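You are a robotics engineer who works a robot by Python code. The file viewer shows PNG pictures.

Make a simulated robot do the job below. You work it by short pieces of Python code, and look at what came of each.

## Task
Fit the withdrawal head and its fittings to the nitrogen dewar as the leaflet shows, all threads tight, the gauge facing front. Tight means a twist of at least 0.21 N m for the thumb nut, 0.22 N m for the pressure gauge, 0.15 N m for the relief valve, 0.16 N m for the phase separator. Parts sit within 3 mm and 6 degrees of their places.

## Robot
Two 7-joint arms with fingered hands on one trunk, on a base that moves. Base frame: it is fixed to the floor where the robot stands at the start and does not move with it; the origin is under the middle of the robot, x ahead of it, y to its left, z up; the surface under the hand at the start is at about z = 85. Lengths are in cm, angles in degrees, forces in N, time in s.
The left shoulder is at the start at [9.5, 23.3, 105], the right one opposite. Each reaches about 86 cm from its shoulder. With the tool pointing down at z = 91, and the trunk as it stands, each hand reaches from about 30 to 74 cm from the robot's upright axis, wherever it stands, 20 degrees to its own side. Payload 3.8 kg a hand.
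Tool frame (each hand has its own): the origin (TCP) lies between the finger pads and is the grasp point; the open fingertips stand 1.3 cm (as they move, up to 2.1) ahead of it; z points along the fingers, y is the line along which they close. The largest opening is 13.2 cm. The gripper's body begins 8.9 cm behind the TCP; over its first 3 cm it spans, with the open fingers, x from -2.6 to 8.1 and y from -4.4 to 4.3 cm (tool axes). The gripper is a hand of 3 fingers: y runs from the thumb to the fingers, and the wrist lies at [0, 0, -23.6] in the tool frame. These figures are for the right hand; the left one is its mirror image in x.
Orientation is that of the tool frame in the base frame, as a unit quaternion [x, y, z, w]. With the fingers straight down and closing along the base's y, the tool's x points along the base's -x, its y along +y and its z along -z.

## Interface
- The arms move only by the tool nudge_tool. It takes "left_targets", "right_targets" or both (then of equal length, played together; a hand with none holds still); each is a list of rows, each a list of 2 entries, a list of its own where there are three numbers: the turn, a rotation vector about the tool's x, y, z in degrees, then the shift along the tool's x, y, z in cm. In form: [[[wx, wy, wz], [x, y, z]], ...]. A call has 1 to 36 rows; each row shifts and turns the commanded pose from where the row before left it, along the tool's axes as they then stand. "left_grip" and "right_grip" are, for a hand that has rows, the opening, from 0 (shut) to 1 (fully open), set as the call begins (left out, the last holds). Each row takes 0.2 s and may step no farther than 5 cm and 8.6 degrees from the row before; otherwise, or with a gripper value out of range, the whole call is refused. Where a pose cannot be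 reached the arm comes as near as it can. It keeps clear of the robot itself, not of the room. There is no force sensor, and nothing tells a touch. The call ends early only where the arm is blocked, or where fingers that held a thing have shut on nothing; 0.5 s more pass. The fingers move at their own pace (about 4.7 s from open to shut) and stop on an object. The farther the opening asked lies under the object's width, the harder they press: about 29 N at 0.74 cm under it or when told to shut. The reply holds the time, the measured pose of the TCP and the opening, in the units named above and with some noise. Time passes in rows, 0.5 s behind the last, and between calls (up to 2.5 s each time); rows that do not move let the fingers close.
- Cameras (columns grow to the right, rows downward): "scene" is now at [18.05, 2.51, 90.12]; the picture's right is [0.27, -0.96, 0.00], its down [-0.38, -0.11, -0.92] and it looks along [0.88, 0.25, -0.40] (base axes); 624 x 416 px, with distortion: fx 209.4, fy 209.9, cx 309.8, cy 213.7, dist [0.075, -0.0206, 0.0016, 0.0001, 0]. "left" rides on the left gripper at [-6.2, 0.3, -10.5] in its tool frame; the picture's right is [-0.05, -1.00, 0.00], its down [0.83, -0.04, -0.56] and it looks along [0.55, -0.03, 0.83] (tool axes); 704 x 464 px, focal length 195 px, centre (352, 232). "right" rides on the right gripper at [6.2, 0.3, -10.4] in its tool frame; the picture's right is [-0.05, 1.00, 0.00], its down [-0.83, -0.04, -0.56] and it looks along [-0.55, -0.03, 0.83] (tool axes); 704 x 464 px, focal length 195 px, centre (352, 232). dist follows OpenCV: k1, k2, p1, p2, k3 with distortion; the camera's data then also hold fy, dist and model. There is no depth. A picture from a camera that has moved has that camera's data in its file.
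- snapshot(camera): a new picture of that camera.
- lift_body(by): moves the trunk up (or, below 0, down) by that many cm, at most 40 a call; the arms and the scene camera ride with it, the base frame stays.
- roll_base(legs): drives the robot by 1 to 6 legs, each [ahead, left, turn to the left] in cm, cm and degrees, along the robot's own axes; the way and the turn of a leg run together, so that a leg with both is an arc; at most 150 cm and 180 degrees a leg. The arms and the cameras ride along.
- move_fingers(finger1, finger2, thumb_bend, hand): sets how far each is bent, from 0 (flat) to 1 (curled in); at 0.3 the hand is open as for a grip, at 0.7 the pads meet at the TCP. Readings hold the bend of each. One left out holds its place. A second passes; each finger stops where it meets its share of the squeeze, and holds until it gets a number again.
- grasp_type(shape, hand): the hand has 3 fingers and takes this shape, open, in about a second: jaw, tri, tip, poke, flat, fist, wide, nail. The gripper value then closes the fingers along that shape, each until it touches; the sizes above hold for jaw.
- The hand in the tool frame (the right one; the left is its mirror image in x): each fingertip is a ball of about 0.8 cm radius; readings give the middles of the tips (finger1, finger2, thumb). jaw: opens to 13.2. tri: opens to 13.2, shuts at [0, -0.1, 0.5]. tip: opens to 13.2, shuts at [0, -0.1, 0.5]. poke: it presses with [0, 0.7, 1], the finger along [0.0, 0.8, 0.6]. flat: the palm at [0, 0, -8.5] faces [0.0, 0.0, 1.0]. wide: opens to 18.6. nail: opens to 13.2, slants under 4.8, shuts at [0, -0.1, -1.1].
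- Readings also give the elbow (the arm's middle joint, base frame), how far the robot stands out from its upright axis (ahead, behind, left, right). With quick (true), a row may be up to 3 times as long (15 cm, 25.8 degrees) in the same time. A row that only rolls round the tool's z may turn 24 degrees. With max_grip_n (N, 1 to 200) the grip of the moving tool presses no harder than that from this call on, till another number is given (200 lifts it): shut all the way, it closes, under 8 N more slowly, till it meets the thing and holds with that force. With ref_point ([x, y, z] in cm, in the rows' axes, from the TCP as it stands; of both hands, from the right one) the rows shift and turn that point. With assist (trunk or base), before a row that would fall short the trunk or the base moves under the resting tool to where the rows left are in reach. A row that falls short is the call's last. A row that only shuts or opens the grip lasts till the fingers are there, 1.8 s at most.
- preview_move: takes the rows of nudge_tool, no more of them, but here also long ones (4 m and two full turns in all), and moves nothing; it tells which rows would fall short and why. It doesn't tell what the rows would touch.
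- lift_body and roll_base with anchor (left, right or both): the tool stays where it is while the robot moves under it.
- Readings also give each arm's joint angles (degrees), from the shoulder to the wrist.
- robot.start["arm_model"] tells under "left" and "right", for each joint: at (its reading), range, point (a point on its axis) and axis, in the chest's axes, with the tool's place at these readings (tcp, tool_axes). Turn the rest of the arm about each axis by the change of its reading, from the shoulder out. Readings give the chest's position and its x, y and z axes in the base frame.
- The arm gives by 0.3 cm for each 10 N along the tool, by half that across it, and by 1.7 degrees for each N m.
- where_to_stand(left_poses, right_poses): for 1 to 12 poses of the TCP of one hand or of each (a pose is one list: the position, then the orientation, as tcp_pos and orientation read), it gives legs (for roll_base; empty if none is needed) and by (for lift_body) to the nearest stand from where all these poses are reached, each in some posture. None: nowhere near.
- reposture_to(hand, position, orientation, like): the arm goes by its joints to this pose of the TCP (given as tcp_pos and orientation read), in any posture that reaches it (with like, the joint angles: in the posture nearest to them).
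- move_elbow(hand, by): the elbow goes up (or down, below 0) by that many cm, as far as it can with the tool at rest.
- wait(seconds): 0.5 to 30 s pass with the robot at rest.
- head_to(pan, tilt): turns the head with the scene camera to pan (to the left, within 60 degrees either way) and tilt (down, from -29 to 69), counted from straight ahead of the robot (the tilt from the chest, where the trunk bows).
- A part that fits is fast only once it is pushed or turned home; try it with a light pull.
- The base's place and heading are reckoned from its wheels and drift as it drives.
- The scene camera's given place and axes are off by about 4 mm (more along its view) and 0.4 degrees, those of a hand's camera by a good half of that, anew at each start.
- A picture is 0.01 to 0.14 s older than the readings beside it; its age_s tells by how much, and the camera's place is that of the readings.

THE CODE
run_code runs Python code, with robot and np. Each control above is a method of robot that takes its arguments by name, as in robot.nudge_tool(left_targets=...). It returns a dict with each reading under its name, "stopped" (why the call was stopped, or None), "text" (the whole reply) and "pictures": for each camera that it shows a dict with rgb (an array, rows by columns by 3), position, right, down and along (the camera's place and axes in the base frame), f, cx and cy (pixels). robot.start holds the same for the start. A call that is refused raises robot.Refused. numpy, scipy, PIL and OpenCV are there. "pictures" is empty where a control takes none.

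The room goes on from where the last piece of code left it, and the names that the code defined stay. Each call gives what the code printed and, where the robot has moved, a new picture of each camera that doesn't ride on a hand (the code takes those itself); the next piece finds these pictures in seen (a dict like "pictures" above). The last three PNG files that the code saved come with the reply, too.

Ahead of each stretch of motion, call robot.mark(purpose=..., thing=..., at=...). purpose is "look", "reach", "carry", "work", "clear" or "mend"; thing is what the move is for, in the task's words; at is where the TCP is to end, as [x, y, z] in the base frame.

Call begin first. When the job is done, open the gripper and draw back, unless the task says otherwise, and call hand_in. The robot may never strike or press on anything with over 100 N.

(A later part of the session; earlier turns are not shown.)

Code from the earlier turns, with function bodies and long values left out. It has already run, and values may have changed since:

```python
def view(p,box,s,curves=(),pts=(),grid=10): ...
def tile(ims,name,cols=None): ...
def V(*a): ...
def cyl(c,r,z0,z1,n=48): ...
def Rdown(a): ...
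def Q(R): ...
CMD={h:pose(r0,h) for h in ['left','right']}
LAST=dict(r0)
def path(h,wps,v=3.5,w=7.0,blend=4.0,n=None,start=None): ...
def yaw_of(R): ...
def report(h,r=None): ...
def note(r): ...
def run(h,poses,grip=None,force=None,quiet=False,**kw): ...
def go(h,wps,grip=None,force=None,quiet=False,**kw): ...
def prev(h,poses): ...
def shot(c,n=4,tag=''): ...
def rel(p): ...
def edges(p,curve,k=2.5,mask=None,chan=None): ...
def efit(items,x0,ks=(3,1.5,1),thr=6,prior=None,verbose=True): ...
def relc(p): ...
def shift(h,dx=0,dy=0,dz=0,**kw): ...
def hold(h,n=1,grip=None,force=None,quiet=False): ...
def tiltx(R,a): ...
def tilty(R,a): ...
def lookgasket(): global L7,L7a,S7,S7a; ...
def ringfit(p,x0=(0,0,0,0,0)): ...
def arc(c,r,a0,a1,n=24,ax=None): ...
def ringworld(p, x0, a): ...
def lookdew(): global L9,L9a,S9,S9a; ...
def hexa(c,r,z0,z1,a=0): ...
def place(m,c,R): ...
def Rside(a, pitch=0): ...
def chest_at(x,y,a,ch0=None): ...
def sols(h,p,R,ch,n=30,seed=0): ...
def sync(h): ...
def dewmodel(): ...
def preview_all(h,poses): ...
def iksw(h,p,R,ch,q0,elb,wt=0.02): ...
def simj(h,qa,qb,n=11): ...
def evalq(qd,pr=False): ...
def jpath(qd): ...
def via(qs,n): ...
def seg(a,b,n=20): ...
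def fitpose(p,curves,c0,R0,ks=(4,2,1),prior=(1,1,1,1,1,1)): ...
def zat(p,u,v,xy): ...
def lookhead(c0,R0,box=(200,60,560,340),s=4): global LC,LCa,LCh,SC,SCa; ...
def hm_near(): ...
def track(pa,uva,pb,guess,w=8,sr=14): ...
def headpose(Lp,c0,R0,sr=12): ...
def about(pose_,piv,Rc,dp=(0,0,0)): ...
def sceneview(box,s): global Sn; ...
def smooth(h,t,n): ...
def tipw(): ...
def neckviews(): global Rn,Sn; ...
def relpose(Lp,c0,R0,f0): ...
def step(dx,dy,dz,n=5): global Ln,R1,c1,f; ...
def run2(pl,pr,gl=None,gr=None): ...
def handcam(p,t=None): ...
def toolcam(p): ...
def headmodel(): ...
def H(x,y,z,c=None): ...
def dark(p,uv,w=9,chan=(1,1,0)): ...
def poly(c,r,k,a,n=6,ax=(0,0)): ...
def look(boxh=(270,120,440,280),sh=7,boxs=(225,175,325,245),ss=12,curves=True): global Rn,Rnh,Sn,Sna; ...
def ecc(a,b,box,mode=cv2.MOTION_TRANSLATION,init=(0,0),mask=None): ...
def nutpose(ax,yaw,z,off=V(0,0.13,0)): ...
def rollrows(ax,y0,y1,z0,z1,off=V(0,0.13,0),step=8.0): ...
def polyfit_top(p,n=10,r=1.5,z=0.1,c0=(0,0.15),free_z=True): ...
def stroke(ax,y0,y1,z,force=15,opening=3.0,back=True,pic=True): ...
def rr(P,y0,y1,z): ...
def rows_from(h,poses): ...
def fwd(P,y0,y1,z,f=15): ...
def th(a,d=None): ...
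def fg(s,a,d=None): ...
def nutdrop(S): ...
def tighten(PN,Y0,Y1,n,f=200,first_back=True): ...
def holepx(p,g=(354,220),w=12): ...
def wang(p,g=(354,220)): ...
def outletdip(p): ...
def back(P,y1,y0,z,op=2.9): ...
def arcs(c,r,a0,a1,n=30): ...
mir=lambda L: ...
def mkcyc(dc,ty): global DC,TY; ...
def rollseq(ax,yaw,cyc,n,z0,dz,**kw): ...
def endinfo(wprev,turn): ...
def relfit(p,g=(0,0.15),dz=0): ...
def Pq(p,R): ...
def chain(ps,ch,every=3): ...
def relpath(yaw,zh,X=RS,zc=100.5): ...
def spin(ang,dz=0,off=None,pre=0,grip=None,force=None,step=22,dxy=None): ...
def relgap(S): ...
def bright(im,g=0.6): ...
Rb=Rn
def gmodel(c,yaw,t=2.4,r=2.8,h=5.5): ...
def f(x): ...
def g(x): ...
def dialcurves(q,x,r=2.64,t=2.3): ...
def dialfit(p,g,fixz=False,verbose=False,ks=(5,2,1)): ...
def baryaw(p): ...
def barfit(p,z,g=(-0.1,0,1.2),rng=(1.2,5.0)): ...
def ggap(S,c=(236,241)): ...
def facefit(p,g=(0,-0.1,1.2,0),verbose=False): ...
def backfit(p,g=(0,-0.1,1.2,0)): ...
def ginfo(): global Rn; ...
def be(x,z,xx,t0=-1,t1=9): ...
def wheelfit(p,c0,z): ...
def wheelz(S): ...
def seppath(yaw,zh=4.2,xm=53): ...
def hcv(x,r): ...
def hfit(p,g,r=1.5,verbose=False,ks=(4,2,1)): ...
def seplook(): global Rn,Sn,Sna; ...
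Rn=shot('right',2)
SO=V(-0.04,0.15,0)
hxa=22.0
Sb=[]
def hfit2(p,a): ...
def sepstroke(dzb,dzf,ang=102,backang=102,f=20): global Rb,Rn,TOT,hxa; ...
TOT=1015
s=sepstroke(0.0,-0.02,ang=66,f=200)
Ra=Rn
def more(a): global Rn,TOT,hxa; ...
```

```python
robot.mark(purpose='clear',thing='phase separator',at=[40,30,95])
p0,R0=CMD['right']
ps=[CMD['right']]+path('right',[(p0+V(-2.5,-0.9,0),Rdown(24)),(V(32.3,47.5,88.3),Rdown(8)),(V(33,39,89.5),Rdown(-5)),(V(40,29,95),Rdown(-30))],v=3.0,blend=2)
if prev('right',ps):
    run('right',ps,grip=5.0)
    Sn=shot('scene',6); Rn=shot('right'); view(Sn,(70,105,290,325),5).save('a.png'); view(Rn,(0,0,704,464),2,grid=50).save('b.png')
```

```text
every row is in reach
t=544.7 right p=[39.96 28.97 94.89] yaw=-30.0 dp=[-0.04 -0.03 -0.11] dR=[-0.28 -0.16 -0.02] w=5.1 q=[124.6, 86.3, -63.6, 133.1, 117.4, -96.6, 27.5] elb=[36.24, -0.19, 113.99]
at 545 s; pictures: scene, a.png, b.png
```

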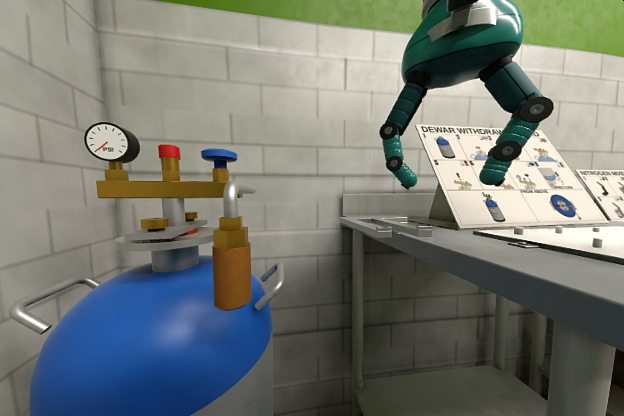

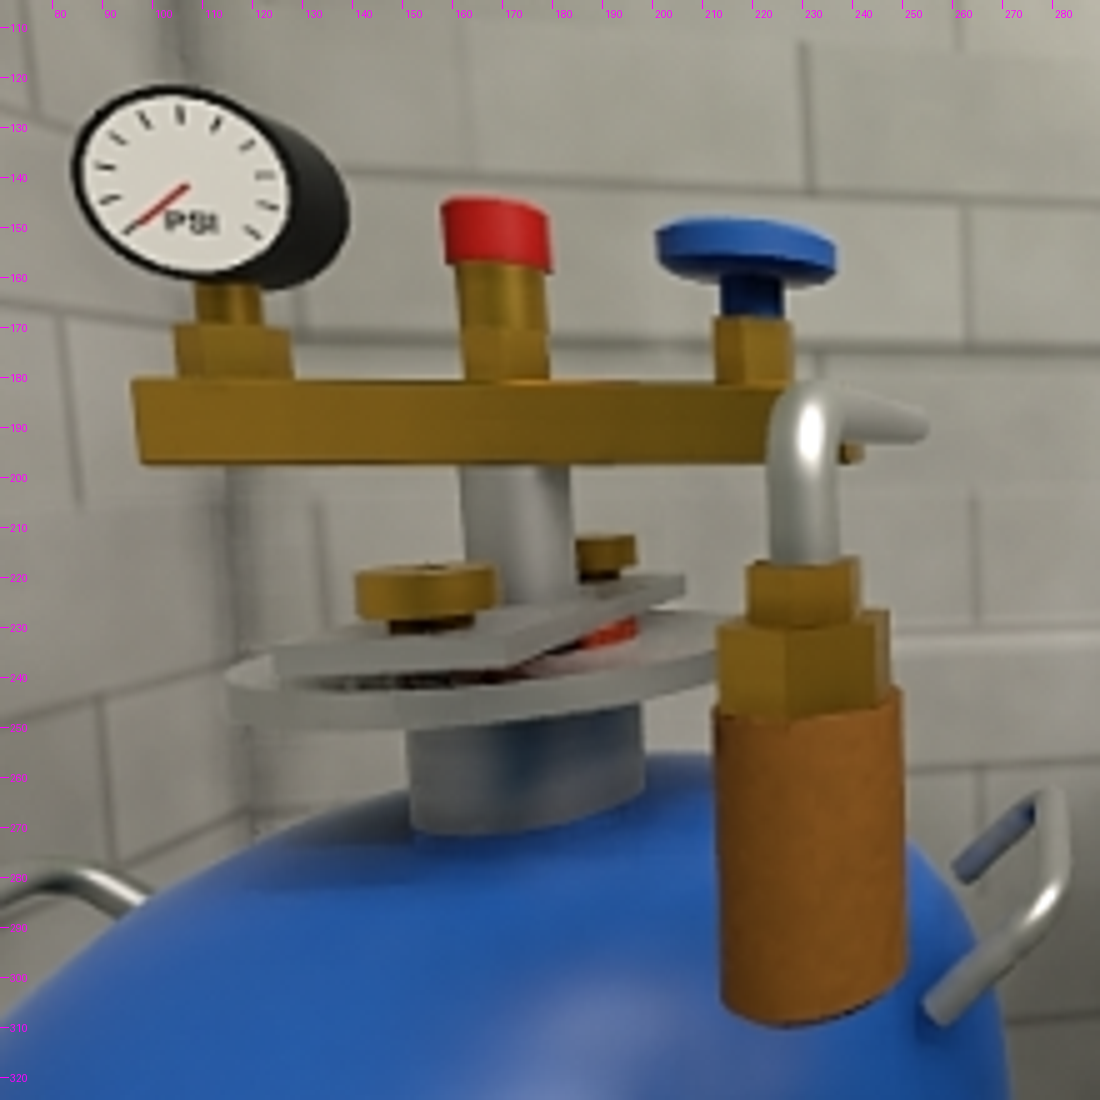

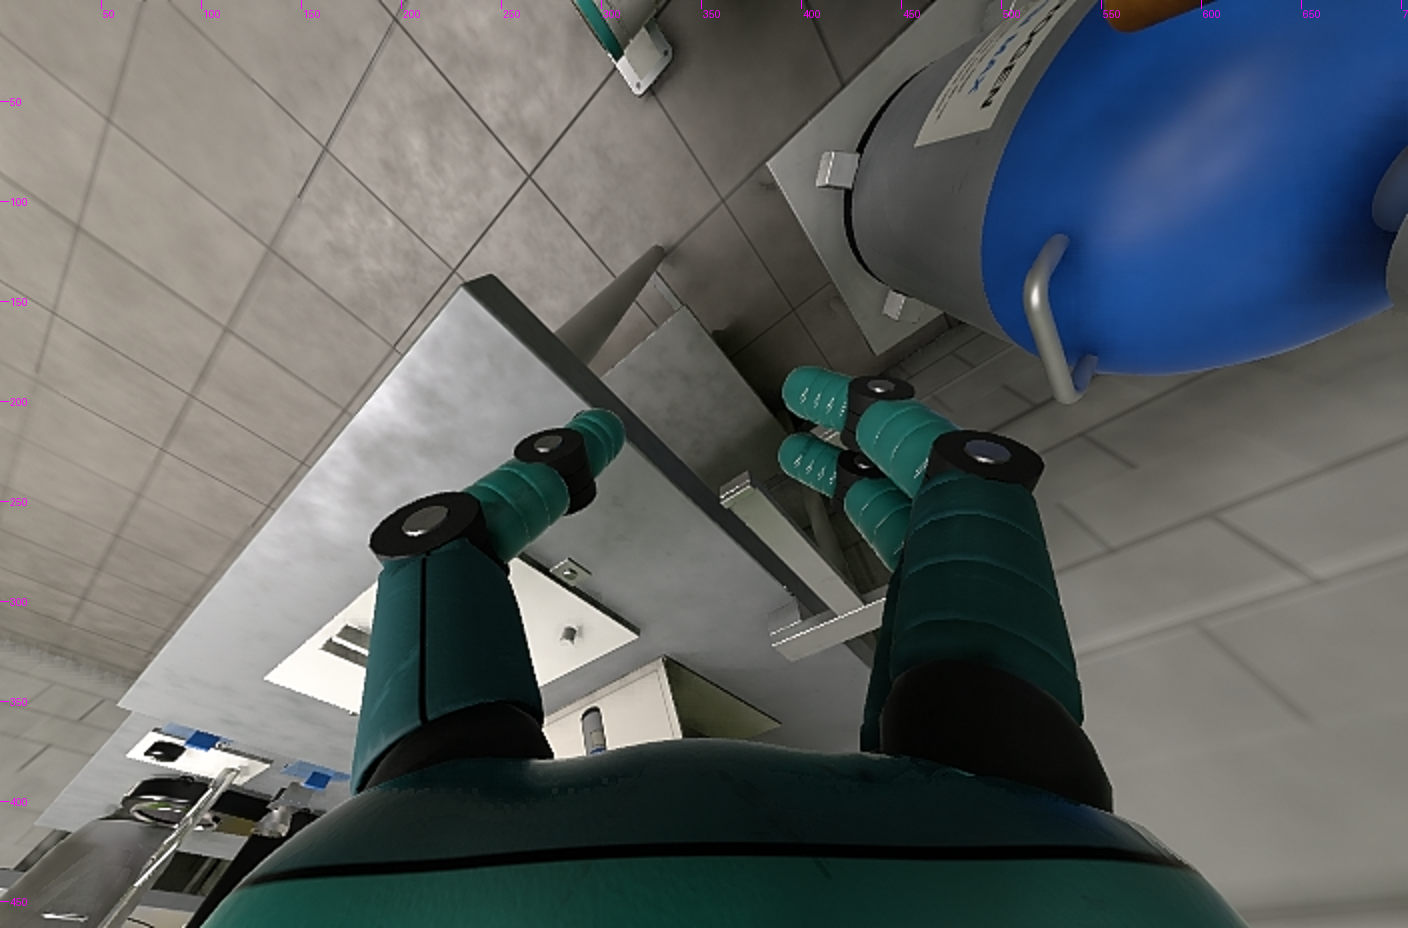

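```python
from PIL import Image
for c in ["scene","right"]:
    r=robot.snapshot(camera=c)
    p=r["pictures"][c]
    im=Image.fromarray(p["rgb"])
    im=im.resize((im.width*2,im.height*2),Image.LANCZOS)
    im.save(f"final_{c}.png")
print(r["text"][:1500])
```

```text
taken
at 545 s; pictures: final_scene.png, final_right.png
```

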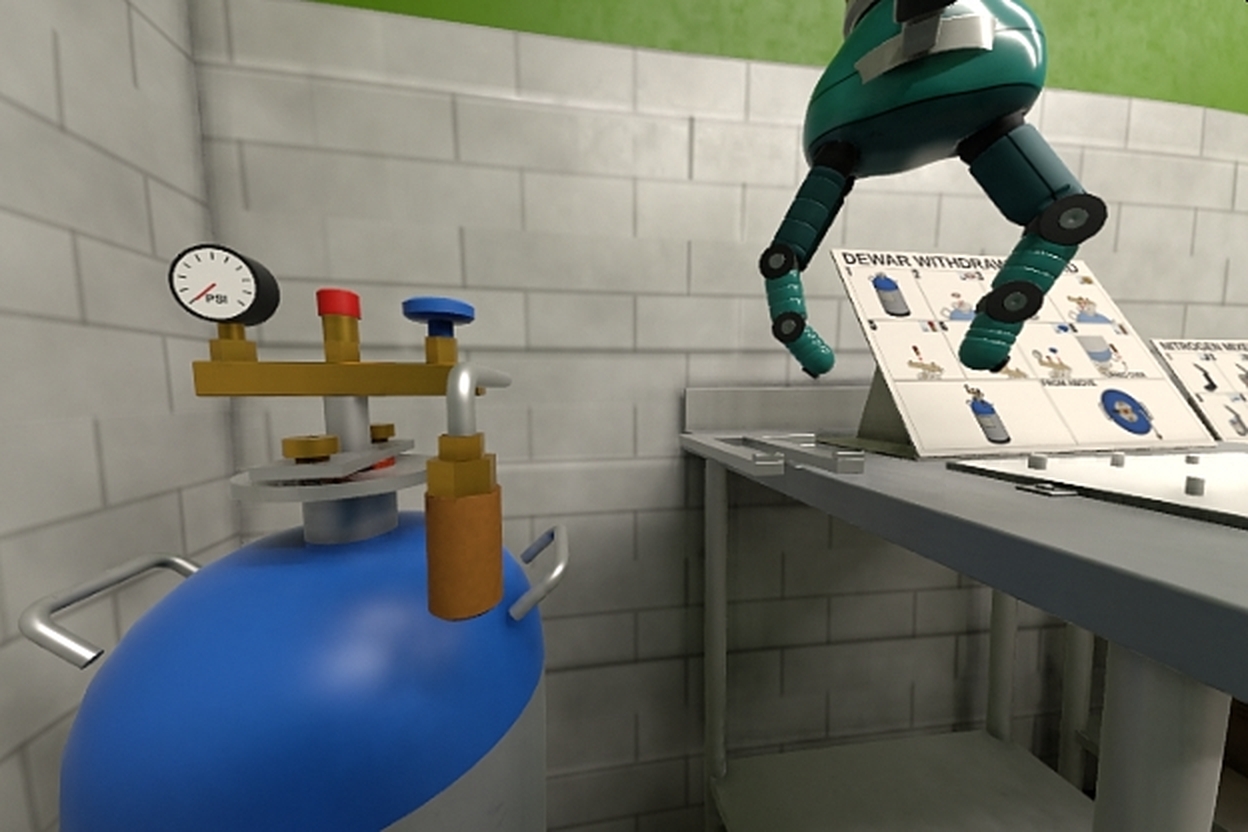

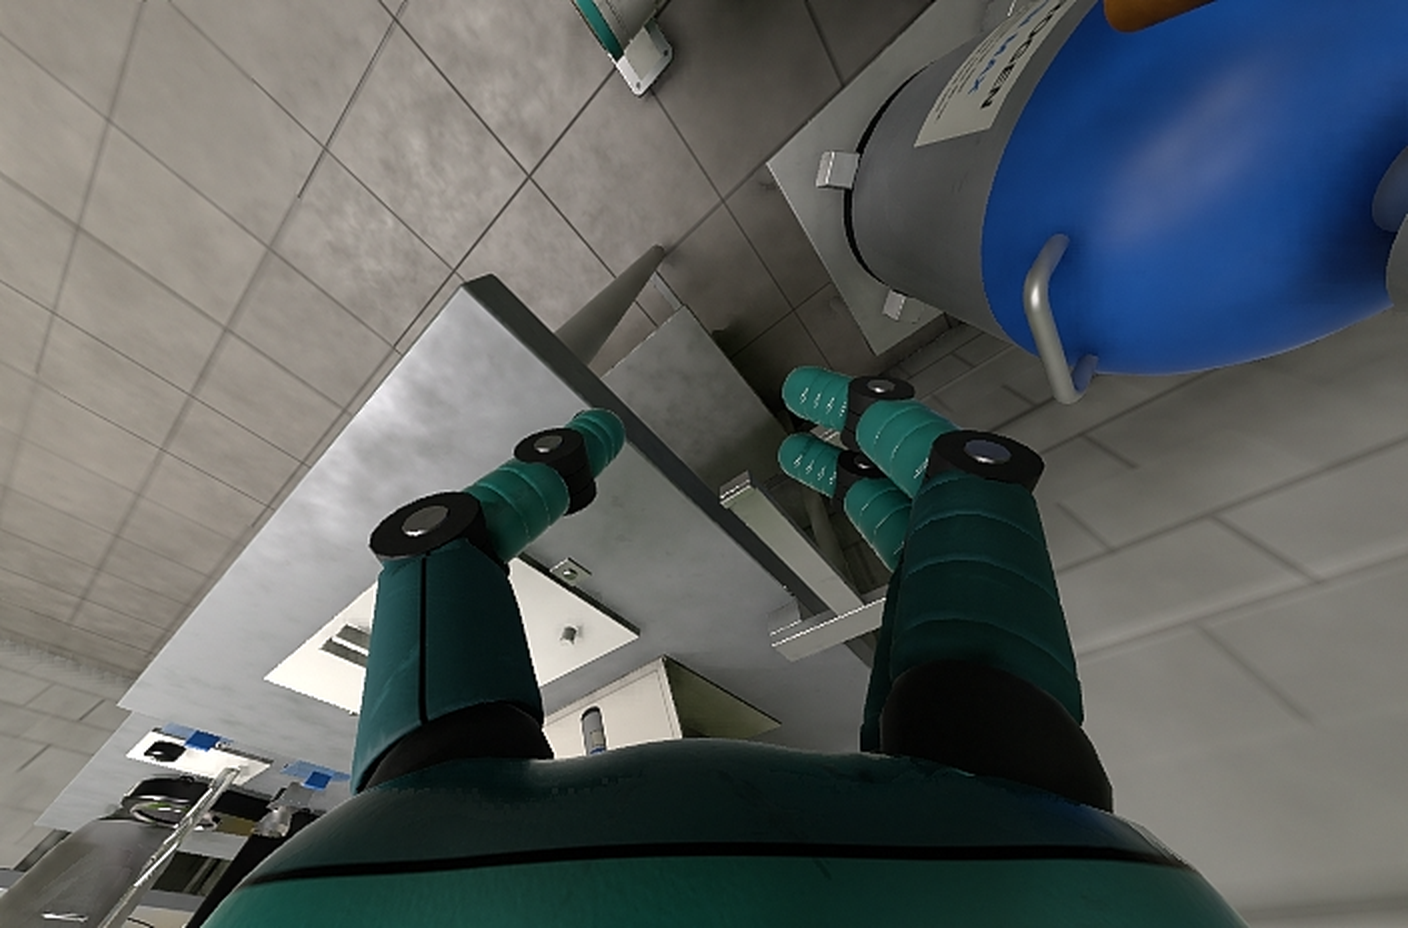

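Request:
hand_in()

```text
Handed in.
```

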